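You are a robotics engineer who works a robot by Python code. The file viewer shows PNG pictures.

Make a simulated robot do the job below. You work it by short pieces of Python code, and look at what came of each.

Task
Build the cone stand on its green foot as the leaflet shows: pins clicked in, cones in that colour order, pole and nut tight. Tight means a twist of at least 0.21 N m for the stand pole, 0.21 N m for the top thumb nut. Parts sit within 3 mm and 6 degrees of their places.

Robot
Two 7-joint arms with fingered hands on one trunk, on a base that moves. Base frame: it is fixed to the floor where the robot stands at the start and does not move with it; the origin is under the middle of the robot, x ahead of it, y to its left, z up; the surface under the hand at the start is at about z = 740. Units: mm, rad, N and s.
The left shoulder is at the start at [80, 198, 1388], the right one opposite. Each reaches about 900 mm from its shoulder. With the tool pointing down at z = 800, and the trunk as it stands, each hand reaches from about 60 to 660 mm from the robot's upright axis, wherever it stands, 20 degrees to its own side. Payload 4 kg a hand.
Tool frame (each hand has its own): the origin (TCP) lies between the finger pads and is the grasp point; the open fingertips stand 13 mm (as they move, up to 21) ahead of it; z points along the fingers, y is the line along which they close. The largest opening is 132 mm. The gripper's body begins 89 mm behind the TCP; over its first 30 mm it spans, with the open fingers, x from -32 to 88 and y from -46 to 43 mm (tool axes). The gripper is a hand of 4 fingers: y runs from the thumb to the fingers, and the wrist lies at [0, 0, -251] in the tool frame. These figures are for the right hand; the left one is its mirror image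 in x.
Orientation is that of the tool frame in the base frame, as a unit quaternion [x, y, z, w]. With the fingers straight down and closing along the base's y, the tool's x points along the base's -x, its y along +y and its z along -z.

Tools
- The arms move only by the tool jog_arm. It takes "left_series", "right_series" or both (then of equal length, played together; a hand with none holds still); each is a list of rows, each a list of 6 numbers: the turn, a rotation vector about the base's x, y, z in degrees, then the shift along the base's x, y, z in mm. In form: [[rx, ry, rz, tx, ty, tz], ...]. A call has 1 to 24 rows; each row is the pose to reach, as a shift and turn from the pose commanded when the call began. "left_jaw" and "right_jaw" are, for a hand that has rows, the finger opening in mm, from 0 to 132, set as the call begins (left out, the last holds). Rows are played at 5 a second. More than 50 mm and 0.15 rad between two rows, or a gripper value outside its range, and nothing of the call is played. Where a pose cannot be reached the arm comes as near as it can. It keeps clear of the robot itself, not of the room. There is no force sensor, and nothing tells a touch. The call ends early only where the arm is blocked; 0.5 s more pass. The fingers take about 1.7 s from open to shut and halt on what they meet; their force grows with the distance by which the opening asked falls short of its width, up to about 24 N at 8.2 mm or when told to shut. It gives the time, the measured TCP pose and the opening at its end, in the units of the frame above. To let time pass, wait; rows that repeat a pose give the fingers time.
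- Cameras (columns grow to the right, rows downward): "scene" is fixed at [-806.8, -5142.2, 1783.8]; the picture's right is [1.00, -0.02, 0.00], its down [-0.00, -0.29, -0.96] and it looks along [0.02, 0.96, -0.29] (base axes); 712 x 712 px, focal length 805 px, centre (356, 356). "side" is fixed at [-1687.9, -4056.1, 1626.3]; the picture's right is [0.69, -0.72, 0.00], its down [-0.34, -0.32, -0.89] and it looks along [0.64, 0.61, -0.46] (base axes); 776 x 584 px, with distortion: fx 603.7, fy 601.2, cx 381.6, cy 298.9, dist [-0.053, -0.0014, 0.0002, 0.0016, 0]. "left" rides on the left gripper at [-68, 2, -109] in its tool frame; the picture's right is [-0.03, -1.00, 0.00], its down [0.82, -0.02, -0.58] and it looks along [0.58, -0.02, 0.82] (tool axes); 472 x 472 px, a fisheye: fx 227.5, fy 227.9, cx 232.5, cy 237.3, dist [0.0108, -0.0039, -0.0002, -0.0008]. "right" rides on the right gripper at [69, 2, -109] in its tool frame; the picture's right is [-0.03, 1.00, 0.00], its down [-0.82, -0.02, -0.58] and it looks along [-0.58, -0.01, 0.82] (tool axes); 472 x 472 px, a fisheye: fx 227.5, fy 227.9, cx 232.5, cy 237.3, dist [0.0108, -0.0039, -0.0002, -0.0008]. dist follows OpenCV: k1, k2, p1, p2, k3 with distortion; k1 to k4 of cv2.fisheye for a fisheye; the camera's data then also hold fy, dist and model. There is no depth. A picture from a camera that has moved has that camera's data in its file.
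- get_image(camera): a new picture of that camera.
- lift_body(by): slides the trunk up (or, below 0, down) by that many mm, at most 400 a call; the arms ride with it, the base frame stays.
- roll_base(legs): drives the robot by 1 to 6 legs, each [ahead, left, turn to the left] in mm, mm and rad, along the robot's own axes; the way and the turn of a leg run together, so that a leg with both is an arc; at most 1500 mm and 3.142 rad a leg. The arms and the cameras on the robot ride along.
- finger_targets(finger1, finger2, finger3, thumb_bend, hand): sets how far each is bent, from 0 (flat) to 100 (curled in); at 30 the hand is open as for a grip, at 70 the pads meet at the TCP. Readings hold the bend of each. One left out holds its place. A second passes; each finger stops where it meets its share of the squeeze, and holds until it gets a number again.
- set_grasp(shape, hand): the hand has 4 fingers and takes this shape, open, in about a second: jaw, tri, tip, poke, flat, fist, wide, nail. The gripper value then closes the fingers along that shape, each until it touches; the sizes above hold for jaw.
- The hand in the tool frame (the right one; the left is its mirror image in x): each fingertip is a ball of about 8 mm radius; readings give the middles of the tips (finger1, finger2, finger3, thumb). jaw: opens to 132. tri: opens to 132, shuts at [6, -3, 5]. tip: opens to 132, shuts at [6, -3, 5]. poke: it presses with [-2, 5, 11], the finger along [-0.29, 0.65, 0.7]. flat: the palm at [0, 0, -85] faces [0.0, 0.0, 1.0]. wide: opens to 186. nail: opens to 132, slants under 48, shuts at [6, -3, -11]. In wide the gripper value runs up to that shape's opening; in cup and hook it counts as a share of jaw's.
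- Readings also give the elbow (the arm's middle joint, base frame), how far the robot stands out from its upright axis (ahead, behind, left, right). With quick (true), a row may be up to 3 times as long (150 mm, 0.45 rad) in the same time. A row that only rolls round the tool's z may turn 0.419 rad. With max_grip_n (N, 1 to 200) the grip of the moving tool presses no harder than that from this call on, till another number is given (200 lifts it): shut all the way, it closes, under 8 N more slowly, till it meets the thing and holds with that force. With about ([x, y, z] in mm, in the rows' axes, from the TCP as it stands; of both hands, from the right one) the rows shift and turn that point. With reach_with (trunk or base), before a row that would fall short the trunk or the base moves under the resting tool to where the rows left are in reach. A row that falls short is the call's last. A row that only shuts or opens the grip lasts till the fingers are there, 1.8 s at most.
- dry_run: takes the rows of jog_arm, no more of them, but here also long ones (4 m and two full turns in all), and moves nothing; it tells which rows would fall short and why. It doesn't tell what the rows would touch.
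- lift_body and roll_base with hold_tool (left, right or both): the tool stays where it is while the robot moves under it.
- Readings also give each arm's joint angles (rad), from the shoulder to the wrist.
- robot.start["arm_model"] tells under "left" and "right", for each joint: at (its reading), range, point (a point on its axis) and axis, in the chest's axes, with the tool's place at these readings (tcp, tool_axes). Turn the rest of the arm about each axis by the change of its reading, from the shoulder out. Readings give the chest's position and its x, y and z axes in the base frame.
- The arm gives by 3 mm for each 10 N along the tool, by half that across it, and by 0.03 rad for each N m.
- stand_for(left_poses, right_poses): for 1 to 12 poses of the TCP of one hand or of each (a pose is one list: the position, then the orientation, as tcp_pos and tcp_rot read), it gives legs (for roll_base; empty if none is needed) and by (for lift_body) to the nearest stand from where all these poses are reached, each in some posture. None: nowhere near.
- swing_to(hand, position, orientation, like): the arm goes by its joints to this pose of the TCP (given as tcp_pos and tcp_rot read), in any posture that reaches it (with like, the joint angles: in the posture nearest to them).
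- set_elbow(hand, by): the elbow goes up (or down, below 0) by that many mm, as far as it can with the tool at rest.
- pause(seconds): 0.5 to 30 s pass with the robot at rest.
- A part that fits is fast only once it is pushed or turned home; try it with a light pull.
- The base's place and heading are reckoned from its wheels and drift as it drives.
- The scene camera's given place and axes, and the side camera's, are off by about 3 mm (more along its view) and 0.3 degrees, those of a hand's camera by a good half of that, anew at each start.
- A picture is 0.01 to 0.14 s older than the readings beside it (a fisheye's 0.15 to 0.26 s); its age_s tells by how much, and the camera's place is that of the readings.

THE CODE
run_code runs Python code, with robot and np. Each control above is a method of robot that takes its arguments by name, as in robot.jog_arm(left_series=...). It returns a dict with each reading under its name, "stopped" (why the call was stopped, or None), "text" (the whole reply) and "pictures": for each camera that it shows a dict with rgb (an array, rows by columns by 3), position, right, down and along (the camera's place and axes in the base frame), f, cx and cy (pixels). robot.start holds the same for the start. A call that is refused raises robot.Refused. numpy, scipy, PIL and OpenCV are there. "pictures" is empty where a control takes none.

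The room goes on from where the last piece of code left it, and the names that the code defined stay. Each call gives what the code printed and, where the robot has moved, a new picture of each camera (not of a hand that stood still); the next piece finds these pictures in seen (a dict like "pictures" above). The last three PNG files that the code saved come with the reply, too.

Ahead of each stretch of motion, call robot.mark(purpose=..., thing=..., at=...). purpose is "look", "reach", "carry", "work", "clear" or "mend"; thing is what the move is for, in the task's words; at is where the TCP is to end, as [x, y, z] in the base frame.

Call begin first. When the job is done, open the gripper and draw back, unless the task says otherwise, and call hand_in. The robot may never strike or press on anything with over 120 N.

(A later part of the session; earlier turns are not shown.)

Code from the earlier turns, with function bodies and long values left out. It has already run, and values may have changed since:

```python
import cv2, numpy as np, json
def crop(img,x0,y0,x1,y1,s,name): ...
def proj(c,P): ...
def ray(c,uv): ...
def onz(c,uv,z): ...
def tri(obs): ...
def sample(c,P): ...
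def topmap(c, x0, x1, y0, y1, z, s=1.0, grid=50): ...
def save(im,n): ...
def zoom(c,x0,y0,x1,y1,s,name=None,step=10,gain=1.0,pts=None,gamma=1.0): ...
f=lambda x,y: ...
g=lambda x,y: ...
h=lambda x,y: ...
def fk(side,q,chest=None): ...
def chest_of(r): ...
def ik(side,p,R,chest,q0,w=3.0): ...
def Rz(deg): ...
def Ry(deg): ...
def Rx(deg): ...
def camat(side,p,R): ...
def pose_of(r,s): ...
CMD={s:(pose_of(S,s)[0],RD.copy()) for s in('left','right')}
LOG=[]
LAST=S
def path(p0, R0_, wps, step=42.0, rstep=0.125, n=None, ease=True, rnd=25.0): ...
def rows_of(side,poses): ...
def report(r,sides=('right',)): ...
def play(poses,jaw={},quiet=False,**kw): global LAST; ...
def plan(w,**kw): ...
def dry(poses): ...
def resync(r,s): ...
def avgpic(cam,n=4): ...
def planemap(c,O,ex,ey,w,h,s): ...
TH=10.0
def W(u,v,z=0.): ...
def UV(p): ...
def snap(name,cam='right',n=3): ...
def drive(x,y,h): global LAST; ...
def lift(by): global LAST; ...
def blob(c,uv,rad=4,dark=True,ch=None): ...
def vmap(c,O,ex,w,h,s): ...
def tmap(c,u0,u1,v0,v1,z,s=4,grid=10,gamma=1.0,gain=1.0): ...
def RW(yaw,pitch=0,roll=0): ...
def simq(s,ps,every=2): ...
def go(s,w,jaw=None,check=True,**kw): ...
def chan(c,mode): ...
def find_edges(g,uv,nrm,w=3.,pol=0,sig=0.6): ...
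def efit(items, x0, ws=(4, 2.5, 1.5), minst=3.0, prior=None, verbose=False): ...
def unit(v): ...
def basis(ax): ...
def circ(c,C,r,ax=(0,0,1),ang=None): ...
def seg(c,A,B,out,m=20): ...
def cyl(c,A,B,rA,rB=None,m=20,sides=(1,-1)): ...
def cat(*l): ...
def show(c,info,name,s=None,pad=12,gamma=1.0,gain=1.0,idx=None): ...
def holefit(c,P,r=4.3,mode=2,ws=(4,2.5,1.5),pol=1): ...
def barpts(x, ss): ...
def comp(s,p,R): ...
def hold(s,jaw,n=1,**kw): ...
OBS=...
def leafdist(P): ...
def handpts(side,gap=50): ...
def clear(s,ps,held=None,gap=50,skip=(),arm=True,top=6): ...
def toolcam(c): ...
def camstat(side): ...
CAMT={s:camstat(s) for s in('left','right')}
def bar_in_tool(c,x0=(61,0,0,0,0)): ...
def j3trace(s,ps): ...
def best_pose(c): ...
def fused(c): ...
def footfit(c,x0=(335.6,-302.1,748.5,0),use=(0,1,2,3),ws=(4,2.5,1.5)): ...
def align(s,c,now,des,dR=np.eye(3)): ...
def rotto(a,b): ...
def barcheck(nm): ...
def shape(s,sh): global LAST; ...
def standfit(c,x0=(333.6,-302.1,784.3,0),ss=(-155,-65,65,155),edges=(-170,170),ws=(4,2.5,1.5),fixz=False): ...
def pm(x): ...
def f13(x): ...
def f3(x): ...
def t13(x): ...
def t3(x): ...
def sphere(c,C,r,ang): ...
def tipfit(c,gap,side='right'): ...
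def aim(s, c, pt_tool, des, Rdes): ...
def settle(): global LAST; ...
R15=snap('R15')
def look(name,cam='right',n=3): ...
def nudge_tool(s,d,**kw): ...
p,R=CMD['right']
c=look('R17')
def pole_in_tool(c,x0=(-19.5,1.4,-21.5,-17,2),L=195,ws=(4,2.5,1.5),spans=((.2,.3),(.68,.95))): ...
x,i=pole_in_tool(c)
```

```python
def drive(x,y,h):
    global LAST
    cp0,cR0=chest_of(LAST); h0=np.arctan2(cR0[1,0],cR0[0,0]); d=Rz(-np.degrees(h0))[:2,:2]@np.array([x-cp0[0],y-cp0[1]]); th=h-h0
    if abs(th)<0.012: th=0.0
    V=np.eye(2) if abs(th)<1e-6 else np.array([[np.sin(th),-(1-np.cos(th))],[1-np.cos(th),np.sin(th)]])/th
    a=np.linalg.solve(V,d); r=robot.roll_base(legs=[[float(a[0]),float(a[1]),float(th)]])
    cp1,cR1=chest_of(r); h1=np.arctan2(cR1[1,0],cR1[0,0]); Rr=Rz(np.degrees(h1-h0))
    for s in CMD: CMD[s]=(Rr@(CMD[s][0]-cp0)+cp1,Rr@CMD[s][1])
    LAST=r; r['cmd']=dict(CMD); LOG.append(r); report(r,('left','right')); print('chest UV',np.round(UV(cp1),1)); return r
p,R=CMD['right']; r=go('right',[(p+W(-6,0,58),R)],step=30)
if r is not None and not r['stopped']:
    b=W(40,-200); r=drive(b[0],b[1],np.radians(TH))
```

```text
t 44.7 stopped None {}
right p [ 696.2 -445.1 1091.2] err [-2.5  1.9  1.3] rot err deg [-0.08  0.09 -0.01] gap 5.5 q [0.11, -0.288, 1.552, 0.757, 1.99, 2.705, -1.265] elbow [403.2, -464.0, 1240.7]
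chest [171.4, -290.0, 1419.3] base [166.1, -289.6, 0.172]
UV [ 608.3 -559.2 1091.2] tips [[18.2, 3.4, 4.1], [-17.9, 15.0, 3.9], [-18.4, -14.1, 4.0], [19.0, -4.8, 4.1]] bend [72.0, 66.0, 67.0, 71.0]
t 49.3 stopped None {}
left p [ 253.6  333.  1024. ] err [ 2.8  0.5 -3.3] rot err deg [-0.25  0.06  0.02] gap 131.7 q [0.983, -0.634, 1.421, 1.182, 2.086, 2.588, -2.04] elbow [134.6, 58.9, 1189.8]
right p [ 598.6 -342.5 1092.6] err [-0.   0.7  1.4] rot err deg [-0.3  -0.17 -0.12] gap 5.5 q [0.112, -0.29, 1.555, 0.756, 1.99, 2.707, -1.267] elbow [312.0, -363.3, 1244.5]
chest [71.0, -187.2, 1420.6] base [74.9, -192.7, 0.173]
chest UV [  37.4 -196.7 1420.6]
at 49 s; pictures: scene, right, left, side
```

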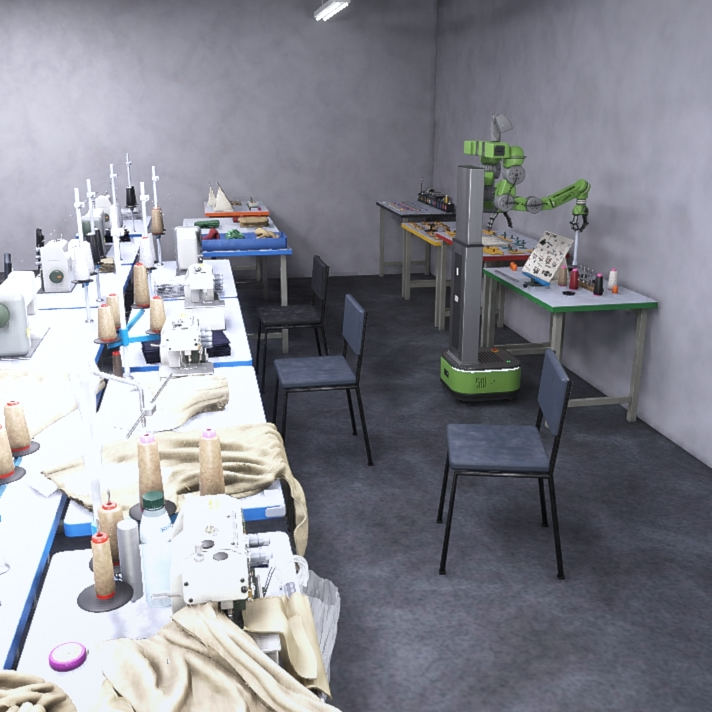

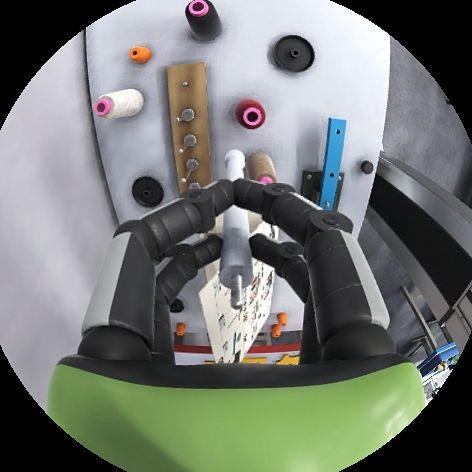

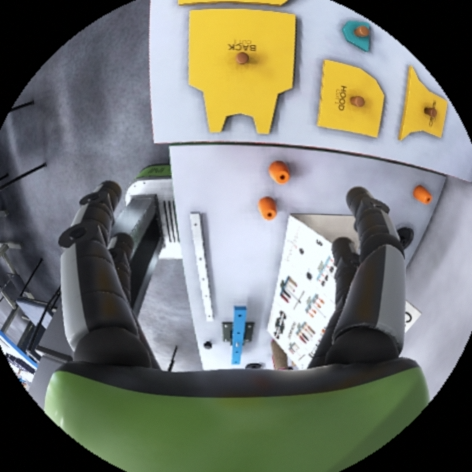

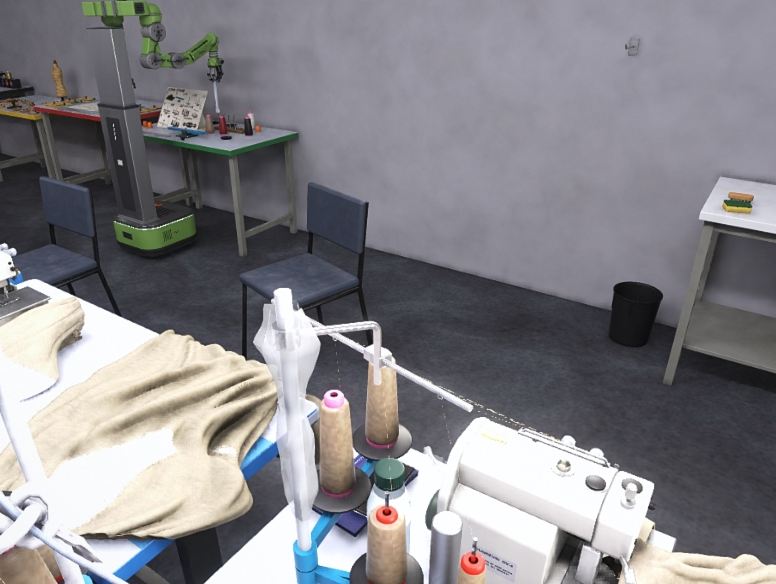

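```python
def bodygap(s,q):
    J=fk(s,q)[2]; sg=1 if s=='left' else -1; a=q[0]; e=np.array([np.cos(a),np.sin(a)]); n=np.array([np.sin(a),-np.cos(a)]); m=1e9
    for P,r_ in((J[2],55),(J[3],50)):
        p=np.array([P[0],sg*P[1]])
        pts=np.array([p+i*r_*e+j*r_*n for i in np.linspace(-1,1,7) for j in np.linspace(-1,1,7)])
        dx=pts[:,0]+72; dy=pts[:,1]-133; d=np.where((dx>0)&(dy>0),np.hypot(dx,dy),np.maximum(dx,dy)); m=min(m,d.min())
    return m
def j3trace(s,ps):
    q=LAST[s+'_joint angles']; o=[]
    for p,R in ps:
        q,e=ik(s,p,R,chest_of(LAST),q); o.append(int(round(bodygap(s,q))))
    print(s,'body gap',o); return min(o)
print([int(bodygap('right',L['right_joint angles'])) for L in LOG])
PB=np.array([-17.5,2.2,210.5])
poleheld=np.array([(-18,2,z,14 if z>180 else 10) for z in np.arange(-30,200,10)],float)
def at(pt,des,R): return (np.asarray(des)-R@pt,R)
wr=[at(PB,W(460,-422,881),RW(125)),at(PB,W(400,-375,850),RW(165)),at(PB,W(333,-302,822),RW(203)),at(PB,W(333,-302,812),RW(203))]
wl=[(W(400,235,1022),RW(90)),(W(462,120,1015),RW(90)),(W(440,10,980),RW(90,-5)),(W(350,-100,875),RW(90,-18)),(W(333,-200,812),RW(90,-27))]
ps=plan({'right':wr,'left':wl})
clear('right',ps['right'],poleheld,10,skip=('pole',)); j3trace('right',ps['right'])
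clear('left',ps['left'],None,100,skip=('pole',)); j3trace('left',ps['left'])
print(dry(ps))
cl=camat('left',*wl[-1]); print(np.round(UV(cl['position'])),proj(cl,W(333,-302,790)))
```

```text
[0, 101, 5, 5, 5, 189, 209, 208, 186, 10, 108, 107, 107, 107, 107, 107, 107, 50, 67, 65, 65, 60, 53, 53]
rows 17 clear: [('held/stud', 22, 16), ('held/tan', 22, 7), ('held/red', 32, 1), ('held/footblock', 38, 16), ('held/table', 78, 16), ('held/pin2', 82, 0)]
qmin [-0.41 -1.09  1.51  0.76  1.89  2.48 -2.54  0.  ] qmax [ 0.11 -0.31  1.66  1.48  2.18  2.81 -1.32  0.03] end [-0.41 -1.07  1.51  1.48  2.18  2.48 -2.53  0.01]
right body gap [50, 38, 28, 19, 12, 2, -2, 3, 8, 13, 18, 26, 35, 43, 52, 61, 63]
rows 17 clear: [('hand/barL', 42, 15), ('hand/leaf', 47, 6), ('hand/table', 51, 16), ('hand/footblock', 68, 16), ('hand/stud', 89, 16), ('hand/tan', 144, 16)]
qmin [-0.48 -0.61 -0.21  1.15  2.03  1.83 -1.99  0.  ] qmax [ 0.92 -0.15  1.41  2.07  2.86  2.66 -0.1  48.78] end [-0.48 -0.15 -0.21  2.    2.86  1.83 -0.1  48.78]
left body gap [14, 11, 25, 30, 33, 36, 31, 24, 20, 13, 8, 12, 20, 31, 51, 69, 75]
left hand would fall short: row 15, 16, 17 (row 15: joint 5 at its end (1 is at the shoulder); short by 19.0 mm and 0.035 rad; another posture of the arm reaches the last pose; with reach_with the robot looks for a place from which the rows are in reach)
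left fingertips at the last pose, as now bent (base frame): [[292.0, -142.0, 797.0], [298.0, -173.0, 814.0], [443.0, -148.0, 814.0], [438.0, -116.0, 797.0]]
right fingertips at the last pose, as now bent (base frame): [[414.0, -224.0, 1019.0], [390.0, -253.0, 1019.0], [374.0, -228.0, 1019.0], [410.0, -216.0, 1019.0]]
[333. -91. 878.] [228.91182067 257.7978011 ]
at 50 s; pictures: scene, right, left, side
```

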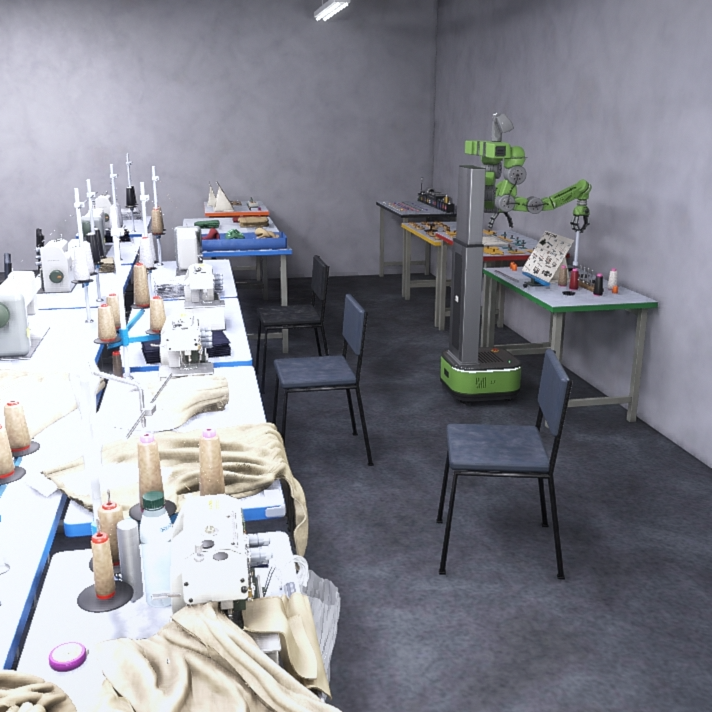

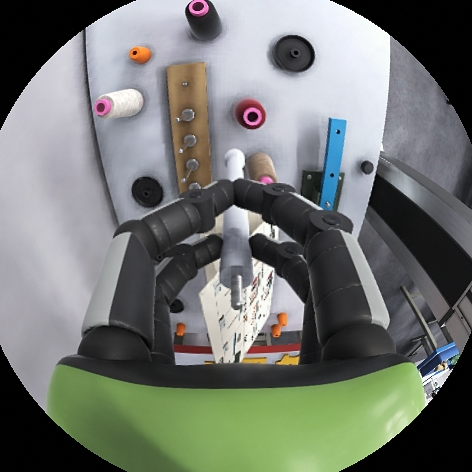

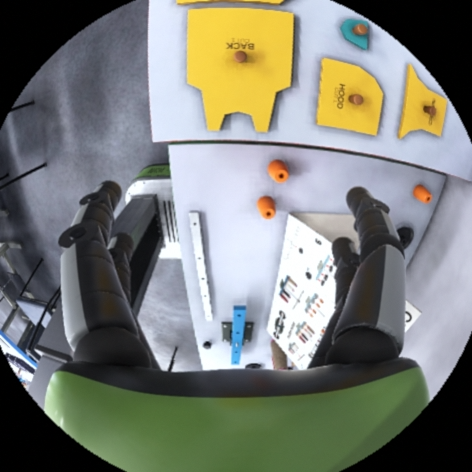

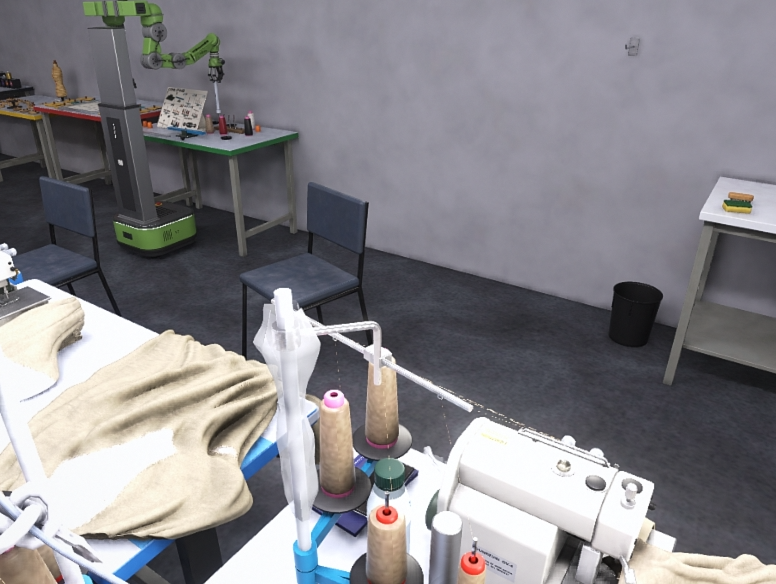

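```python
wr=[at(PB,W(462,-372,884),RW(125)),at(PB,W(400,-335,858),RW(165)),at(PB,W(333,-302,824),RW(212)),at(PB,W(333,-302,812),RW(212))]
wl=[(W(400,235,1022),RW(90)),(W(462,120,1015),RW(92)),(W(440,0,980),RW(98,-3)),(W(345,-115,885),RW(112,-14)),(W(285,-215,826),RW(120,-27))]
ps=plan({'right':wr,'left':wl})
clear('right',ps['right'],poleheld,10,skip=('pole',)); j3trace('right',ps['right'])
OBS['pole']=(333,-302,784,1060,10)
for k,v in enumerate((-237,-190)): OBS['barL%d'%k]=(333.6,v,770,785,17)
clear('left',ps['left'],None,90); j3trace('left',ps['left'])
print(dry(ps))
cl=camat('left',*wl[-1]); print(np.round(UV(cl['position'])),proj(cl,W(333,-302,790)))
```

```text
rows 19 clear: [('held/tan', 18, 6), ('held/stud', 22, 18), ('held/red', 34, 0), ('held/footblock', 38, 18), ('held/table', 78, 18), ('held/pin2', 82, 0)]
qmin [-0.42 -1.11  1.53  0.76  1.85  2.46 -2.67  0.  ] qmax [ 0.1  -0.31  1.66  1.47  2.2   2.86 -1.31  0.03] end [-0.42 -1.09  1.53  1.47  2.2   2.46 -2.66  0.01]
right body gap [49, 35, 24, 16, 12, 15, 19, 22, 27, 30, 35, 38, 42, 46, 50, 55, 59, 63, 65]
rows 19 clear: [('hand/barL1', 20, 18), ('hand/barL', 24, 18), ('hand/barL0', 40, 18), ('hand/leaf', 52, 7), ('hand/table', 65, 18), ('hand/footblock', 73, 18)]
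qmin [-0.86 -0.66 -0.21  1.15  2.02  1.24 -1.99  0.  ] qmax [ 0.92 -0.41  1.41  2.19  2.86  2.66  1.03 10.56] end [-0.86 -0.42 -0.21  2.13  2.86  1.24  1.03  9.62]
left body gap [14, 11, 21, 28, 31, 34, 36, 30, 24, 18, 15, 18, 27, 37, 49, 63, 80, 96, 101]
left hand would fall short: row 18, 19 (row 18: joint 3, 5 at its end (1 is at the shoulder); short by 37.0 mm and 0.087 rad; another posture of the arm reaches the last pose; with reach_with the robot looks for a place from which the rows are in reach)
left fingertips at the last pose, as now bent (base frame): [[257.0, -203.0, 811.0], [278.0, -227.0, 828.0], [391.0, -132.0, 828.0], [371.0, -108.0, 811.0]]
right fingertips at the last pose, as now bent (base frame): [[411.0, -219.0, 1019.0], [391.0, -252.0, 1019.0], [372.0, -230.0, 1019.0], [405.0, -212.0, 1019.0]]
[ 231. -120.  892.] [227.31898413 244.04678626]
at 50 s; pictures: scene, side
```

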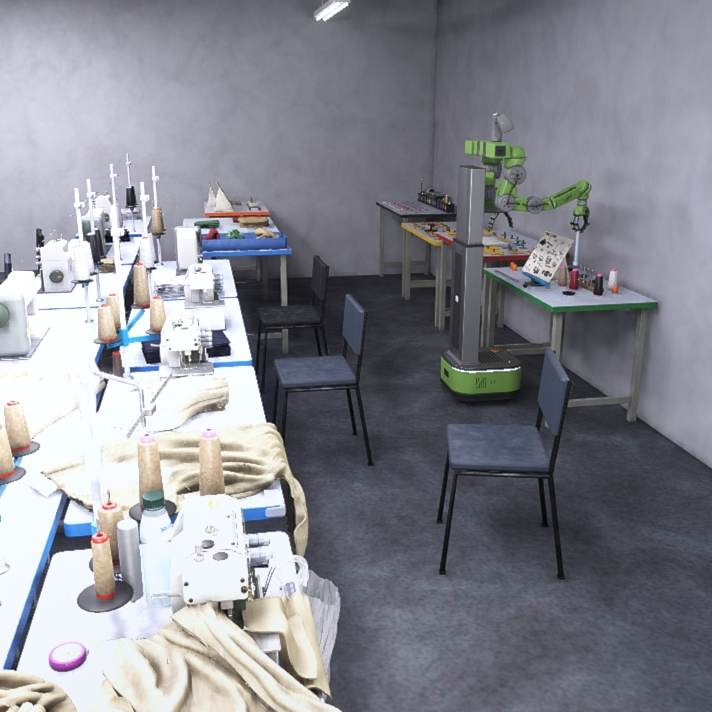

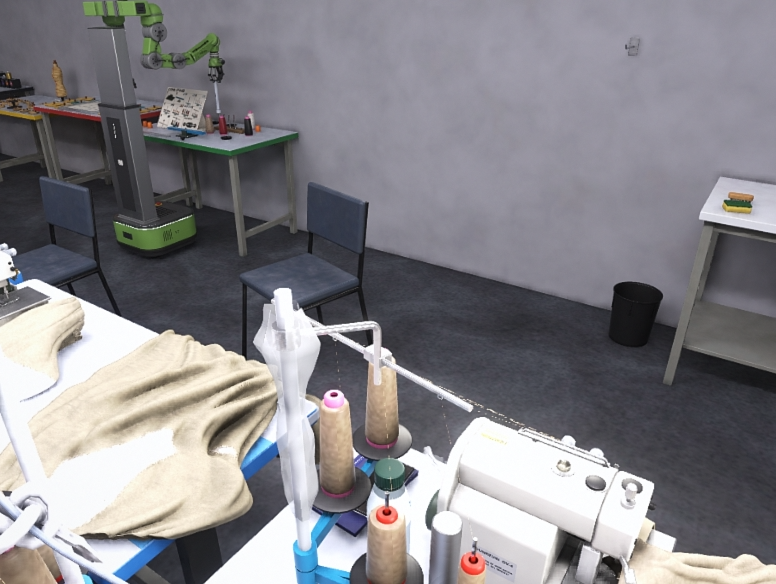

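```python
wl=[(W(400,235,1022),RW(90)),(W(462,120,1015),RW(92)),(W(440,0,980),RW(100,-2)),(W(330,-115,885),RW(120,-8)),(W(230,-199,803),RW(135,-12))]
ps=plan({'right':wr,'left':wl})
clear('left',ps['left'],None,70); j3trace('left',ps['left'])
t=dry(ps); print(t)
cl=camat('left',*wl[-1]); print(np.round(UV(cl['position'])),proj(cl,W(333,-302,790)))
if t.startswith('every row'):
    robot.mark(purpose='carry',thing='stand pole',at=wr[-1][0].tolist())
    r=play(ps,jaw={'left':70})
    c=look('R18'); cl=fused(snap('L18','left'))
    zoom(c,180,90,290,200,9,'a.png',gamma=.7); zoom(cl,160,220,310,370,7,'b.png',gamma=.8)
```

```text
rows 19 clear: [('hand/barL1', 35, 17), ('hand/barL', 35, 17), ('hand/table', 46, 18), ('hand/barL0', 59, 18), ('hand/leaf', 59, 6), ('hand/footblock', 96, 17)]
qmin [-1.12 -0.65  0.22  1.15  2.02  1.53 -1.99  0.  ] qmax [ 0.92 -0.44  1.41  1.95  2.65  2.67  1.47  0.04] end [-1.12 -0.59  0.22  1.86  2.62  1.53  1.47  0.02]
left body gap [14, 11, 23, 29, 32, 36, 34, 27, 21, 16, 19, 29, 42, 56, 71, 86, 99, 108, 112]
every row is in reach
left fingertips at the last pose, as now bent (base frame): [[210.0, -211.0, 792.0], [239.0, -231.0, 800.0], [323.0, -110.0, 800.0], [295.0, -89.0, 792.0]]
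right fingertips at the last pose, as now bent (base frame): [[411.0, -219.0, 1019.0], [391.0, -252.0, 1019.0], [372.0, -230.0, 1019.0], [405.0, -212.0, 1019.0]]
[ 168. -136.  895.] [227.84967025 311.39174669]
t 54.8 stopped None {}
right p [ 393.8 -228.8 1022.5] err [ 1.9 -2.6  0. ] rot err deg [-0.07 -0.15 -0.06] gap 5.5 q [-0.433, -1.047, 1.463, 1.539, 2.114, 2.552, -2.724] elbow [148.3, -398.0, 1192.3]
left p [ 265.  -157.6  799.4] err [ 3.9 -1.6 -3.6] rot err deg [0.16 0.04 0.26] gap 70.7 q [-1.122, -0.62, 0.276, 1.826, 2.62, 1.531, 1.478] elbow [44.0, 112.7, 1110.6]
chest [74.1, -191.9, 1415.7] base [75.2, -193.0, 0.173]
at 56 s; pictures: scene, right, left, side, a.png, b.png
```

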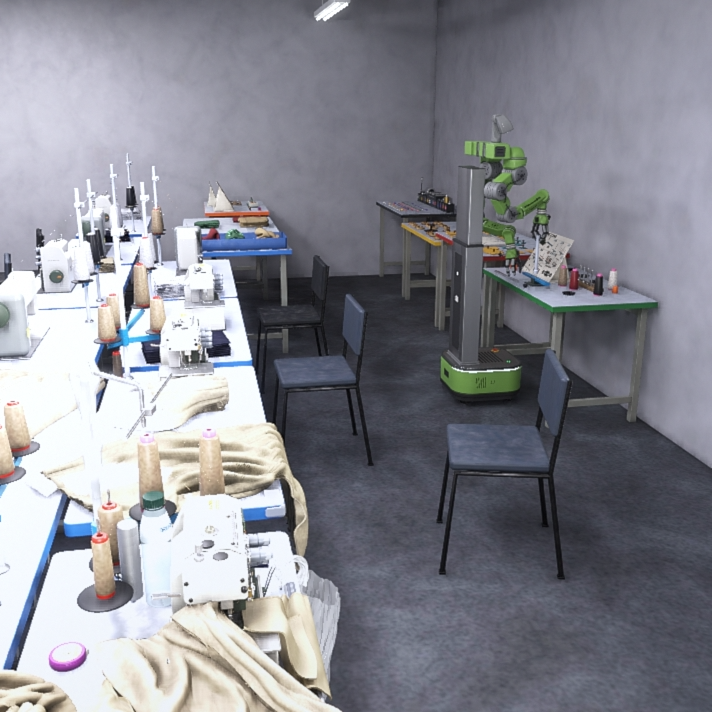

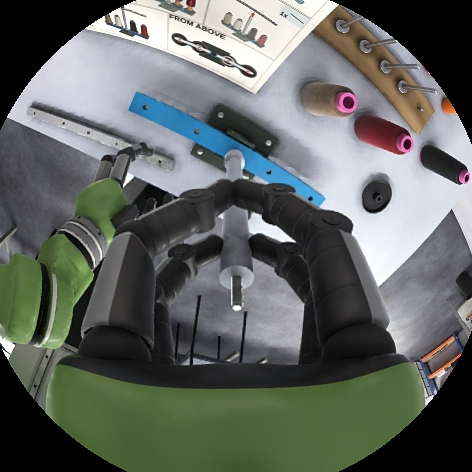

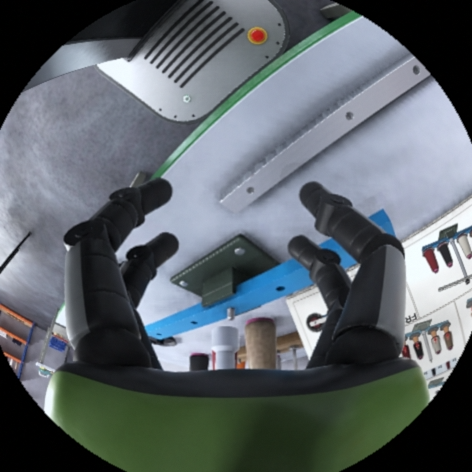

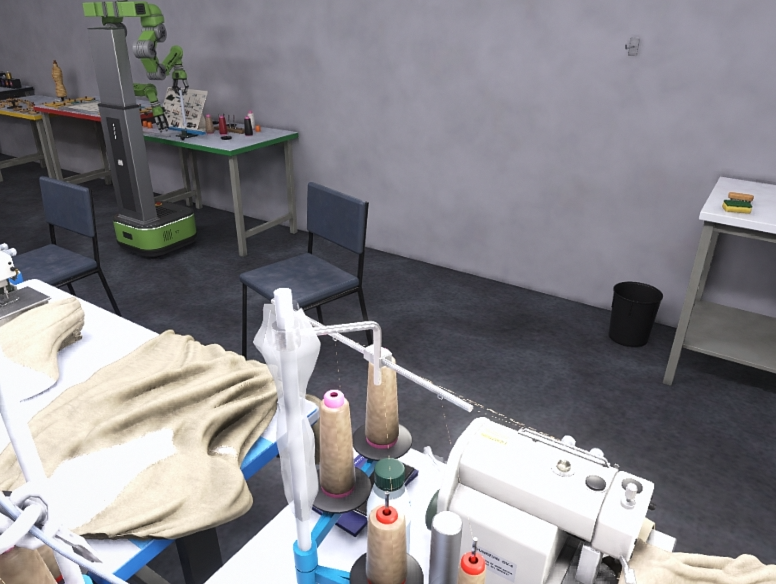

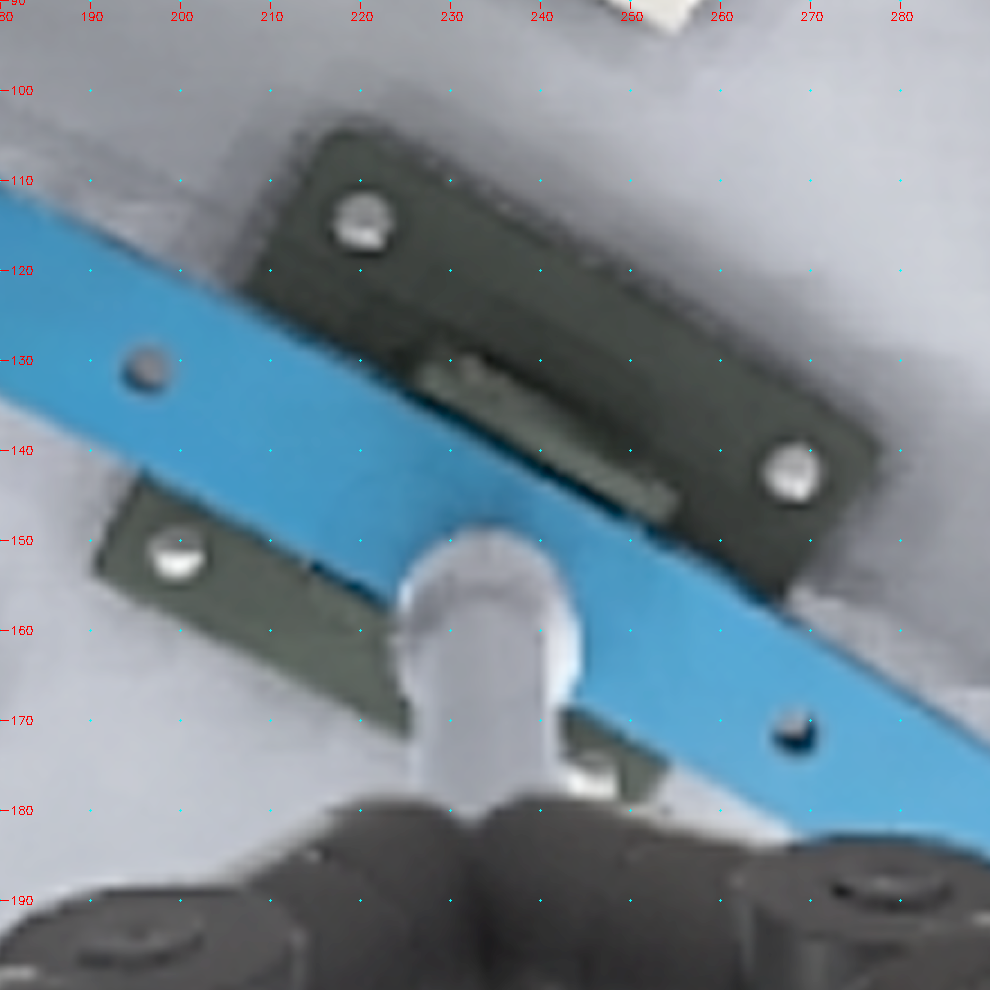

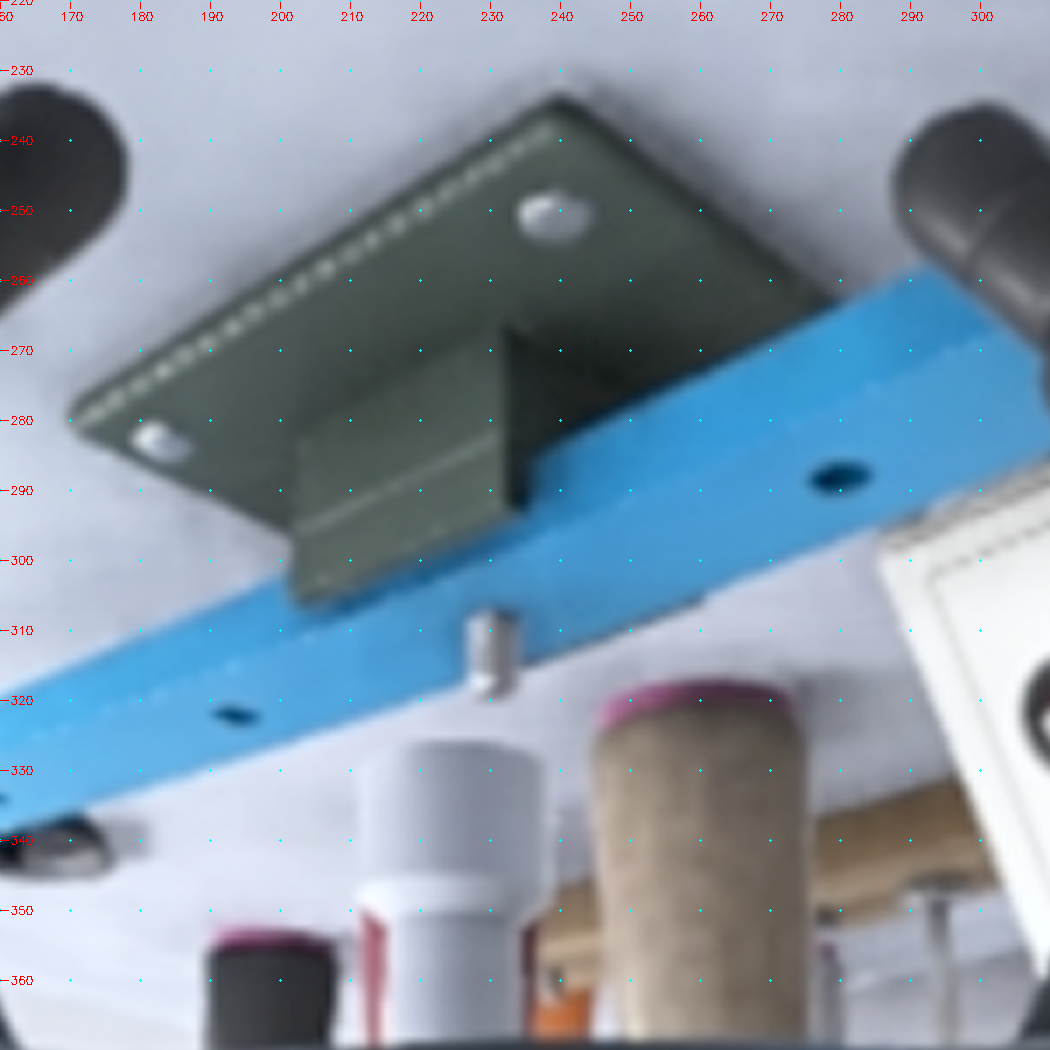

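```python
ST=np.array([333.5,-302.1,784.3])
def shifted(c,d,yaw=0.):
    # camera corrected so that a stand seen at ST+d (turned by yaw) appears at ST
    e=dict(c); Q=Rz(-yaw); e['position']=W(*ST)+Q@(c['position']-W(*(ST+d)))
    for k in('right','down','along'): e[k]=Q@c[k]
    e['off']=np.array(d); e['yaw']=yaw; return e
def register(c,ss=(),edges=(),bolts=(),d0=(0,0,0),ws=(6,3,1.5),wz=0.3,extra=None,sides=(1,-1)):
    def geo(x): return W(*(ST+x[:3])),Rz(TH+x[3])@[0,1,0],Rz(TH+x[3])@[1,0,0]
    it=[]
    def f(x):
        o,d,l=geo(x); return cat(*[circ(c,o+s*d,4.35,ang=np.arange(0,360,15)) for s in ss])
    def g(x):
        o,d,l=geo(x); return cat(*[seg(c,o+a*d+sg*16*l,o+b*d+sg*16*l,sg*l,max(4,int(abs(b-a)/6))) for a,b,sg in edges])
    def bo(x):
        o,d,l=geo(x); return cat(*[circ(c,o+a*36*l+b*46*d-[0,0,35.5],4.9,ang=np.arange(0,360,20)) for a,b in bolts])
    if len(ss): it.append((c,f,(-1,0,1),1))
    if len(edges): it.append((c,g,(-1,0,1),-1))
    if len(bolts): it.append((c,bo,None,-1))
    if extra: it+=extra(geo)
    x,i=efit(it,list(d0)+[0],ws=ws,prior=lambda x:[0.03*(x[0]-d0[0]),0.03*(x[1]-d0[1]),wz*(x[2]-d0[2]),0.3*x[3]])
    print('reg',np.round(x,2),'rms',round(i['rms'],2),i['n']); return shifted(c,x[:3],x[3]),i
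print(np.round(UV(onz(c,(196.3,131),784.3)),1),np.round(UV(onz(c,(268.3,171.3),784.3)),1),np.round(UV(onz(cl,(280,288.2),784.3)),1),np.round(UV(onz(cl,(193.7,322),784.3)),1))
cr,i=register(c,ss=(-155,-65,65,155),edges=((-170,-40,1),(40,170,1),(30,170,-1),(-75,-40,-1)),bolts=((1,1),(1,-1),(-1,1)),d0=(2,0,0)); show(c,i,'a.png')
clr,i=register(cl,ss=(-65,65),edges=((-150,-15,1),(30,70,1)),bolts=((-1,1),(-1,-1)),d0=(2,0,0),extra=lambda geo:[(cl,lambda x:cyl(cl,geo(x)[0]+[0,0,2],geo(x)[0]+[0,0,7],4,m=6),(-1,0,1),1)]); show(cl,i,'b.png')
```

```text
[ 336.  -238.7  784.3] [ 335.7 -368.   784.3] [ 335.6 -237.6  784.3] [ 334.5 -367.5  784.3]
reg [ 2.31 -1.75 -0.87 -0.14] rms 0.28 [91, 70, 54]
reg [ 1.84 -1.02 -0.07 -0.31] rms 0.32 [47, 27, 36, 12]
at 56 s; pictures: a.png, b.png
```

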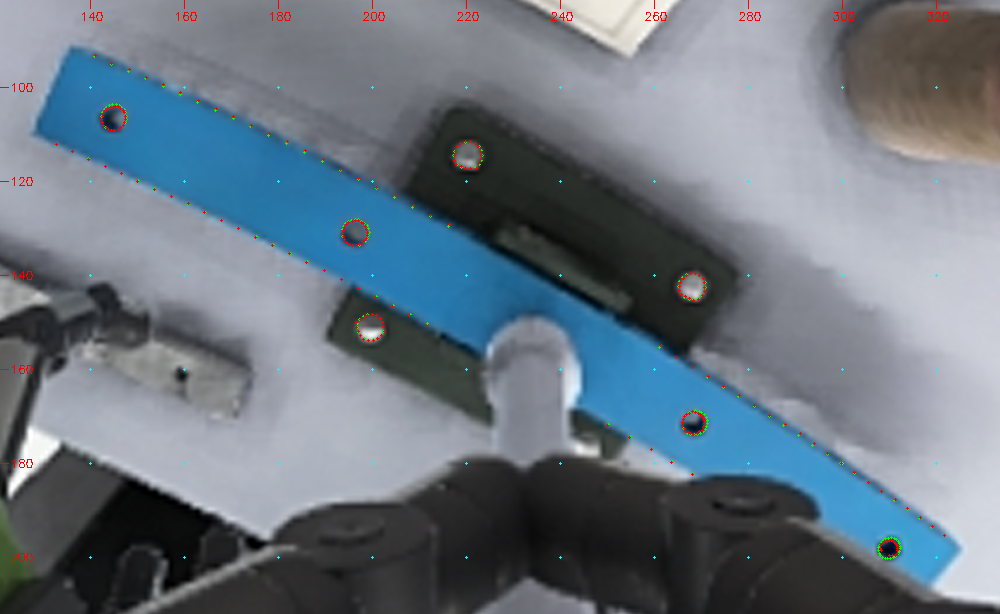

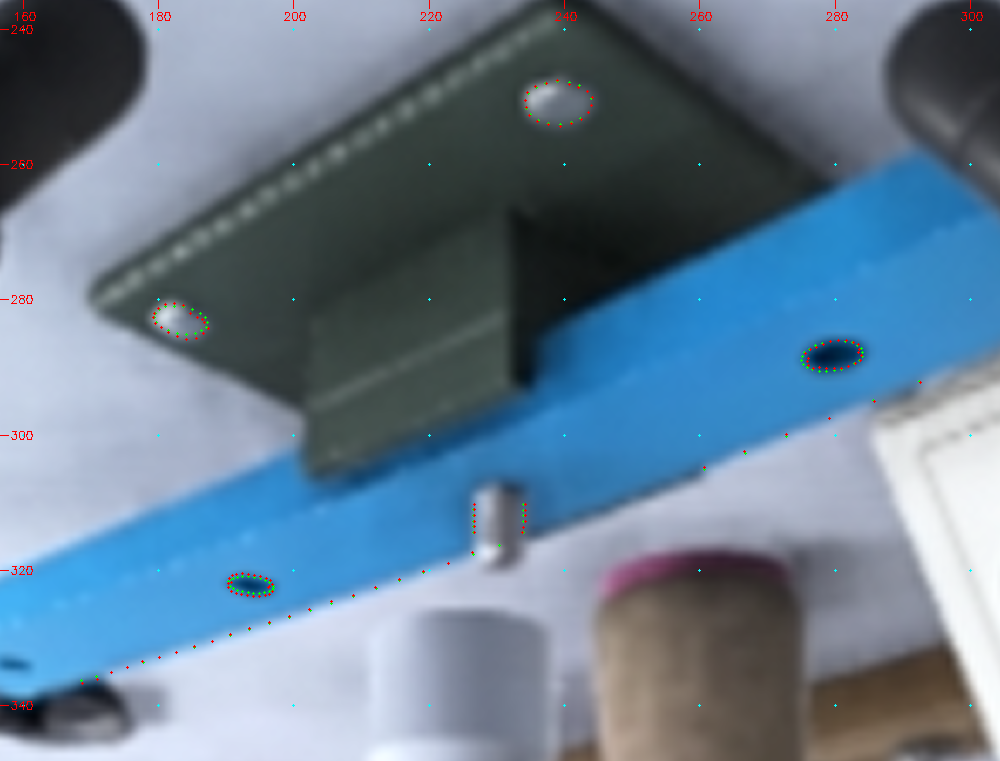

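```python
def arc_toward(c,C,half,step=10,away=False):
    v=UV(c['position']-C); a=np.degrees(np.arctan2(v[1],v[0]))+(180 if away else 0); return a+np.arange(-half,half+.1,step)
def polefit(cr,cl,x0,useleft=True,ws=(6,3,1.5),full=True):
    # x: base u,v,z ; shoulder u,v ; base radius ; length
    def geo(x): A=W(*x[:3]); B=W(x[3],x[4],x[2]+x[6]); return A,B,unit(B-A)
    aL=arc_toward(cl,W(*x0[:3]),60); aR=arc_toward(cr,W(*x0[:3]),80)
    it=[(cr,lambda x:circ(cr,geo(x)[0],x[5],geo(x)[2],aR),(1,0,-.3),-1),
        (cr,lambda x:cyl(cr,geo(x)[0]+2*geo(x)[2],geo(x)[0]+19*geo(x)[2],x[5],m=5),(1,0,-.3),-1),
        (cr,lambda x:circ(cr,geo(x)[1],9.55,geo(x)[2],np.arange(0,360,12)),None,0)]
    if useleft:
        it+=[(cl,lambda x:circ(cl,geo(x)[0],x[5],geo(x)[2],aL),None,0),
             (cl,lambda x:cyl(cl,geo(x)[0]+2*geo(x)[2],geo(x)[0]+19*geo(x)[2],x[5],m=8),None,0),
             (cl,lambda x:cyl(cl,geo(x)[0]+30*geo(x)[2],geo(x)[0]+42*geo(x)[2],9.55,m=6),None,0)]
    x,i=efit(it,x0,ws=ws,minst=2,prior=lambda x:[0.1*(x[6]-x0[6])]); print('pole',np.round(x,2),'rms',round(i['rms'],2),i['n']); return x,i
xt,it_=pole_in_tool(c); print(np.round(xt,2),it_['rms'])
b0=UV(c['tp']+c['tR']@PB)-cr['off']; s0=UV(c['tp']+c['tR']@xt[:3])-cr['off']; print(b0,s0)
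xp,i=polefit(cr,clr,[b0[0],b0[1],b0[2],s0[0],s0[1],13.3,232.5])
save(np.hstack([cv2.resize(show(cr,i,None,idx=(0,1),s=16,pad=8),(600,600)),cv2.resize(show(clr,i,None,idx=(3,4,5),s=14,pad=8),(600,600))]),'a.png')
print('stud top from left',np.round(UV(ray(clr,(229.8,318))),3), proj(clr,[W(*ST)+[0,0,z] for z in(0,10,11,12)]))
```

```text
[-22.89   1.76 -19.24 -32.45   3.  ] 0.48398643382137785
[ 332.18713998 -303.14737183  813.25148108] [ 326.89350241 -305.42275235 1042.97856377]
pole [ 328.8  -304.6   810.72  328.62 -304.35   14.39  234.25] rms 0.25 [17, 10, 28, 12, 12, 11]
stud top from left [ 0.664 -0.642 -0.383] [[230.29167111 308.6617325 ]
 [230.20721151 316.90572251]
 [230.19868639 317.74476695]
 [230.1901478  318.58643797]]
at 56 s; pictures: a.png
```

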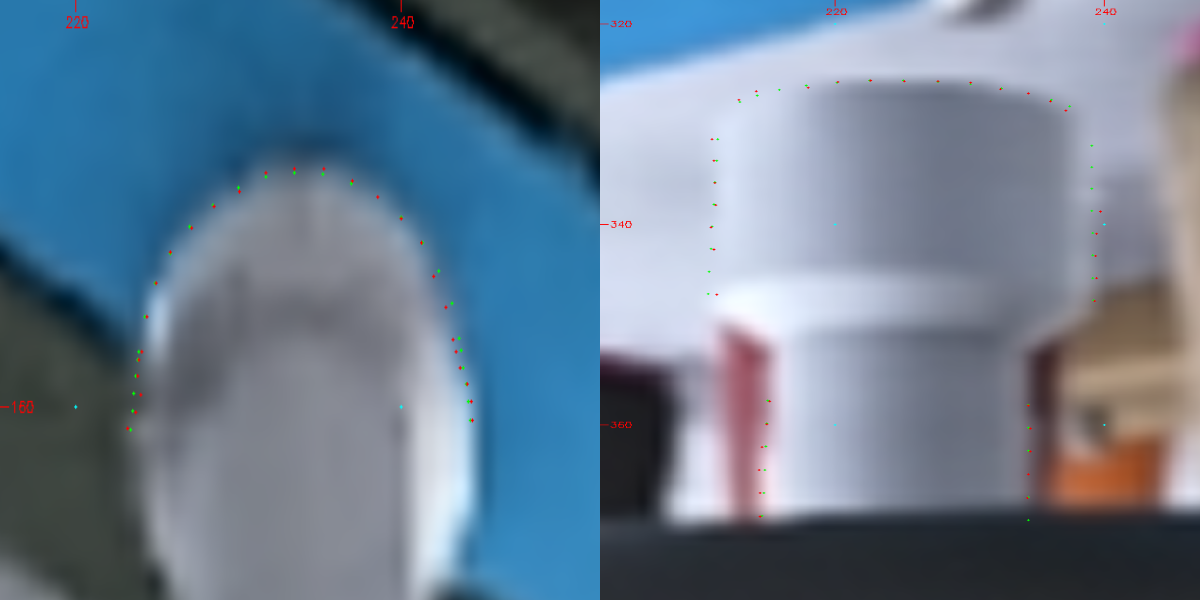

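```python
def toolof(cr):
    t,M=CAMT[cr['side']]; R=np.array([cr['right'],cr['down'],cr['along']]).T@M.T; return cr['position']-R@t,R
def pole_report(cr,xp):
    p,R=toolof(cr); A=R.T@(W(*xp[:3])-p); B=R.T@(W(xp[3],xp[4],xp[2]+xp[6])-p); P=B+(A-B)*(5-B[2])/(A[2]-B[2])
    print('in tool: base',np.round(A,2),'shoulder',np.round(B,2),'at pinch',np.round(P,2),'| base off',np.round(np.array(xp[:3])-ST,2),'top off',np.round(np.array(xp[3:5])-ST[:2],2)); return A,B,P
pole_report(cr,xp)
p,R=CMD['right']; r=go('right',[(p+W(4.75,2.45,-11.5),R)],step=5,check=False)
def both(nm,x0):
    c=look('R'+nm); cl=fused(snap('L'+nm,'left'))
    cr,i=register(c,ss=(-155,-65,65,155),edges=((-170,-40,1),(40,170,1),(30,170,-1),(-75,-40,-1)),bolts=((1,1),(1,-1),(-1,1)),d0=(2.3,-1.7,0))
    clr,i=register(cl,ss=(-65,65),edges=((-150,-45,1),(30,70,1)),bolts=((-1,1),(-1,-1)),d0=(1.8,-1,0))
    xp,i=polefit(cr,clr,x0,ws=(3,2,1.5)); pole_report(cr,xp)
    save(np.hstack([cv2.resize(show(cr,i,None,idx=(0,1),s=16,pad=8),(600,600)),cv2.resize(show(clr,i,None,idx=(3,4,5),s=14,pad=14),(600,600))]),'a.png'); return cr,clr,xp
cr,clr,xp=both('19',[333.5,-302.1,799.2,333.5,-302.1,14.3,234])
```

```text
in tool: base [-21.15   1.63 213.03] shoulder [-20.85   1.75 -21.22] at pinch [-20.88   1.74   5.  ] | base off [-4.7  -2.5  26.42] top off [-4.88 -2.25]
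t 56.6 stopped None {}
right p [ 398.2 -226.2 1011.2] err [ 2.  -3.2  0.2] rot err deg [-0.11 -0.04 -0.16] gap 5.5 q [-0.431, -0.998, 1.417, 1.522, 2.142, 2.519, -2.697] elbow [155.7, -393.4, 1185.9]
chest [74.1, -191.8, 1415.6] base [75.2, -193.0, 0.173]
UV [ 352.9 -291.9 1011.2] tips [[18.2, 3.4, 4.1], [-17.9, 15.0, 3.9], [-18.4, -14.1, 4.0], [19.0, -4.8, 4.1]] bend [72.0, 66.0, 67.0, 71.0]
reg [ 2.34 -1.84 -0.41 -0.06] rms 0.31 [81, 68, 50]
reg [ 1.79 -1.14 -0.08 -0.3 ] rms 0.34 [47, 23, 36]
pole [ 335.35 -301.46  798.59  333.65 -302.03   13.86  234.76] rms 0.36 [17, 10, 28, 13, 15, 12]
in tool: base [-19.41   1.77 213.41] shoulder [-20.87   1.74 -21.35] at pinch [-20.7    1.75   5.  ] | base off [ 1.85  0.64 14.29] top off [0.15 0.07]
at 57 s; pictures: scene, right, side, a.png
```

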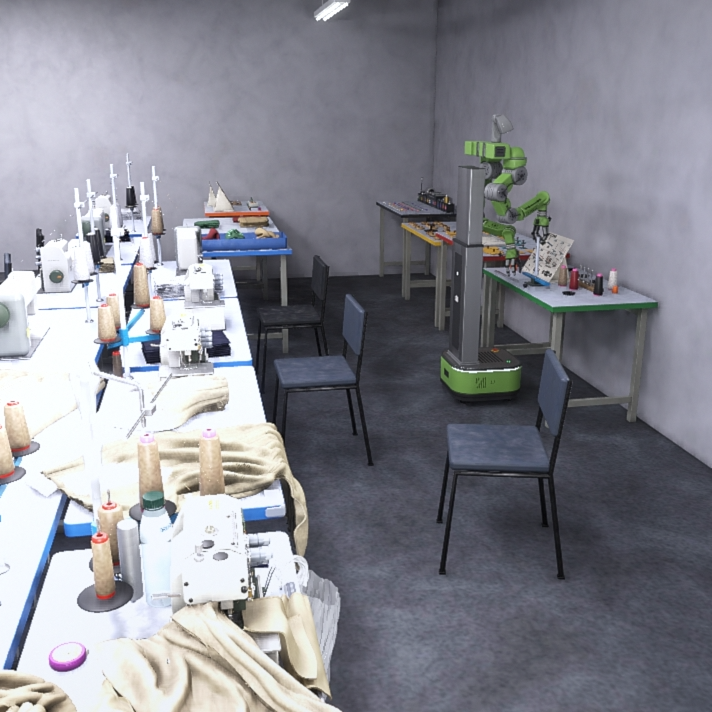

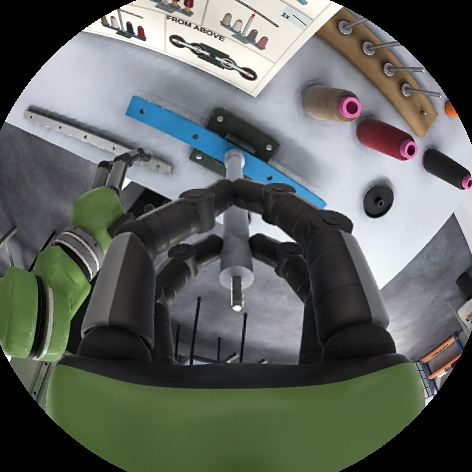

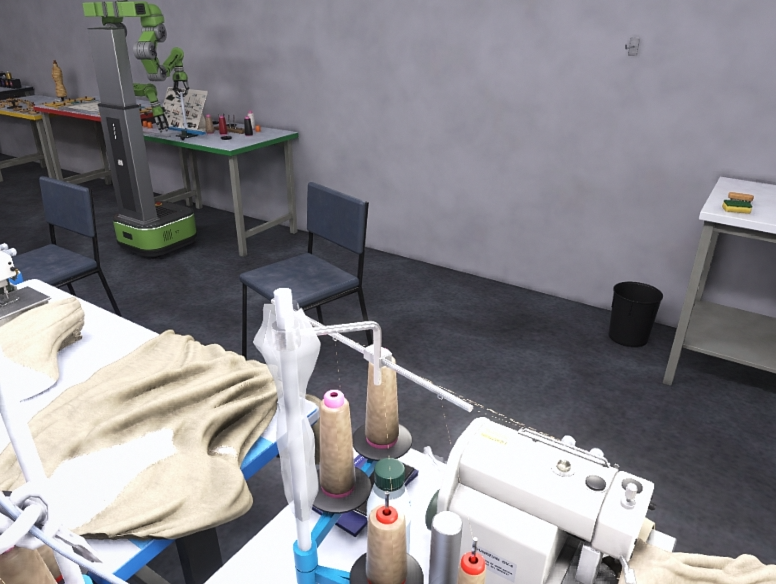

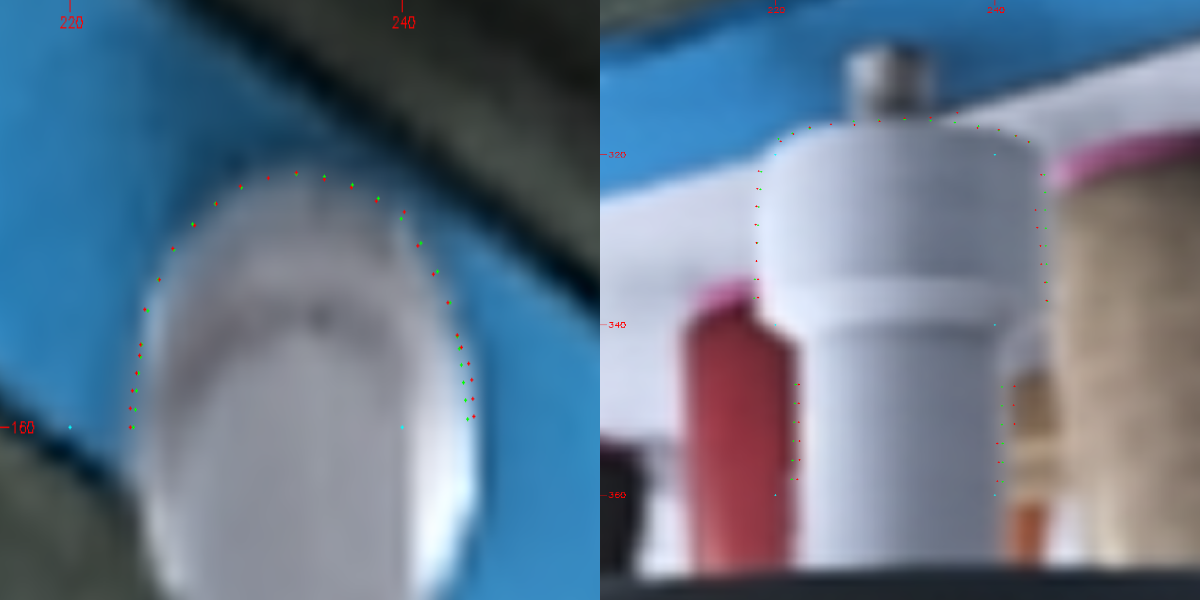

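```python
cr,clr,xp=both('20',list(xp))
cr,clr,xp=both('21',list(xp))
```

```text
reg [ 2.31 -1.92 -0.34 -0.04] rms 0.31 [80, 68, 50]
reg [ 1.86 -1.19 -0.08 -0.31] rms 0.35 [48, 23, 36]
pole [ 334.67 -301.73  798.67  333.66 -302.01   13.87  234.57] rms 0.27 [17, 10, 27, 13, 16, 10]
in tool: base [-20.17   1.66 213.25] shoulder [-20.89   1.75 -21.32] at pinch [-20.81   1.74   5.  ] | base off [ 1.17  0.37 14.37] top off [0.16 0.09]
reg [ 2.31 -1.83 -0.49 -0.06] rms 0.31 [81, 68, 49]
reg [ 1.87 -1.18 -0.09 -0.32] rms 0.34 [47, 23, 36]
pole [ 334.57 -301.87  798.66  333.83 -301.94   13.8   234.86] rms 0.27 [17, 10, 29, 13, 16, 9]
in tool: base [-20.31   1.69 213.41] shoulder [-20.69   1.75 -21.45] at pinch [-20.65   1.74   5.  ] | base off [ 1.07  0.23 14.36] top off [0.33 0.16]
at 58 s; pictures: scene, side, a.png
```

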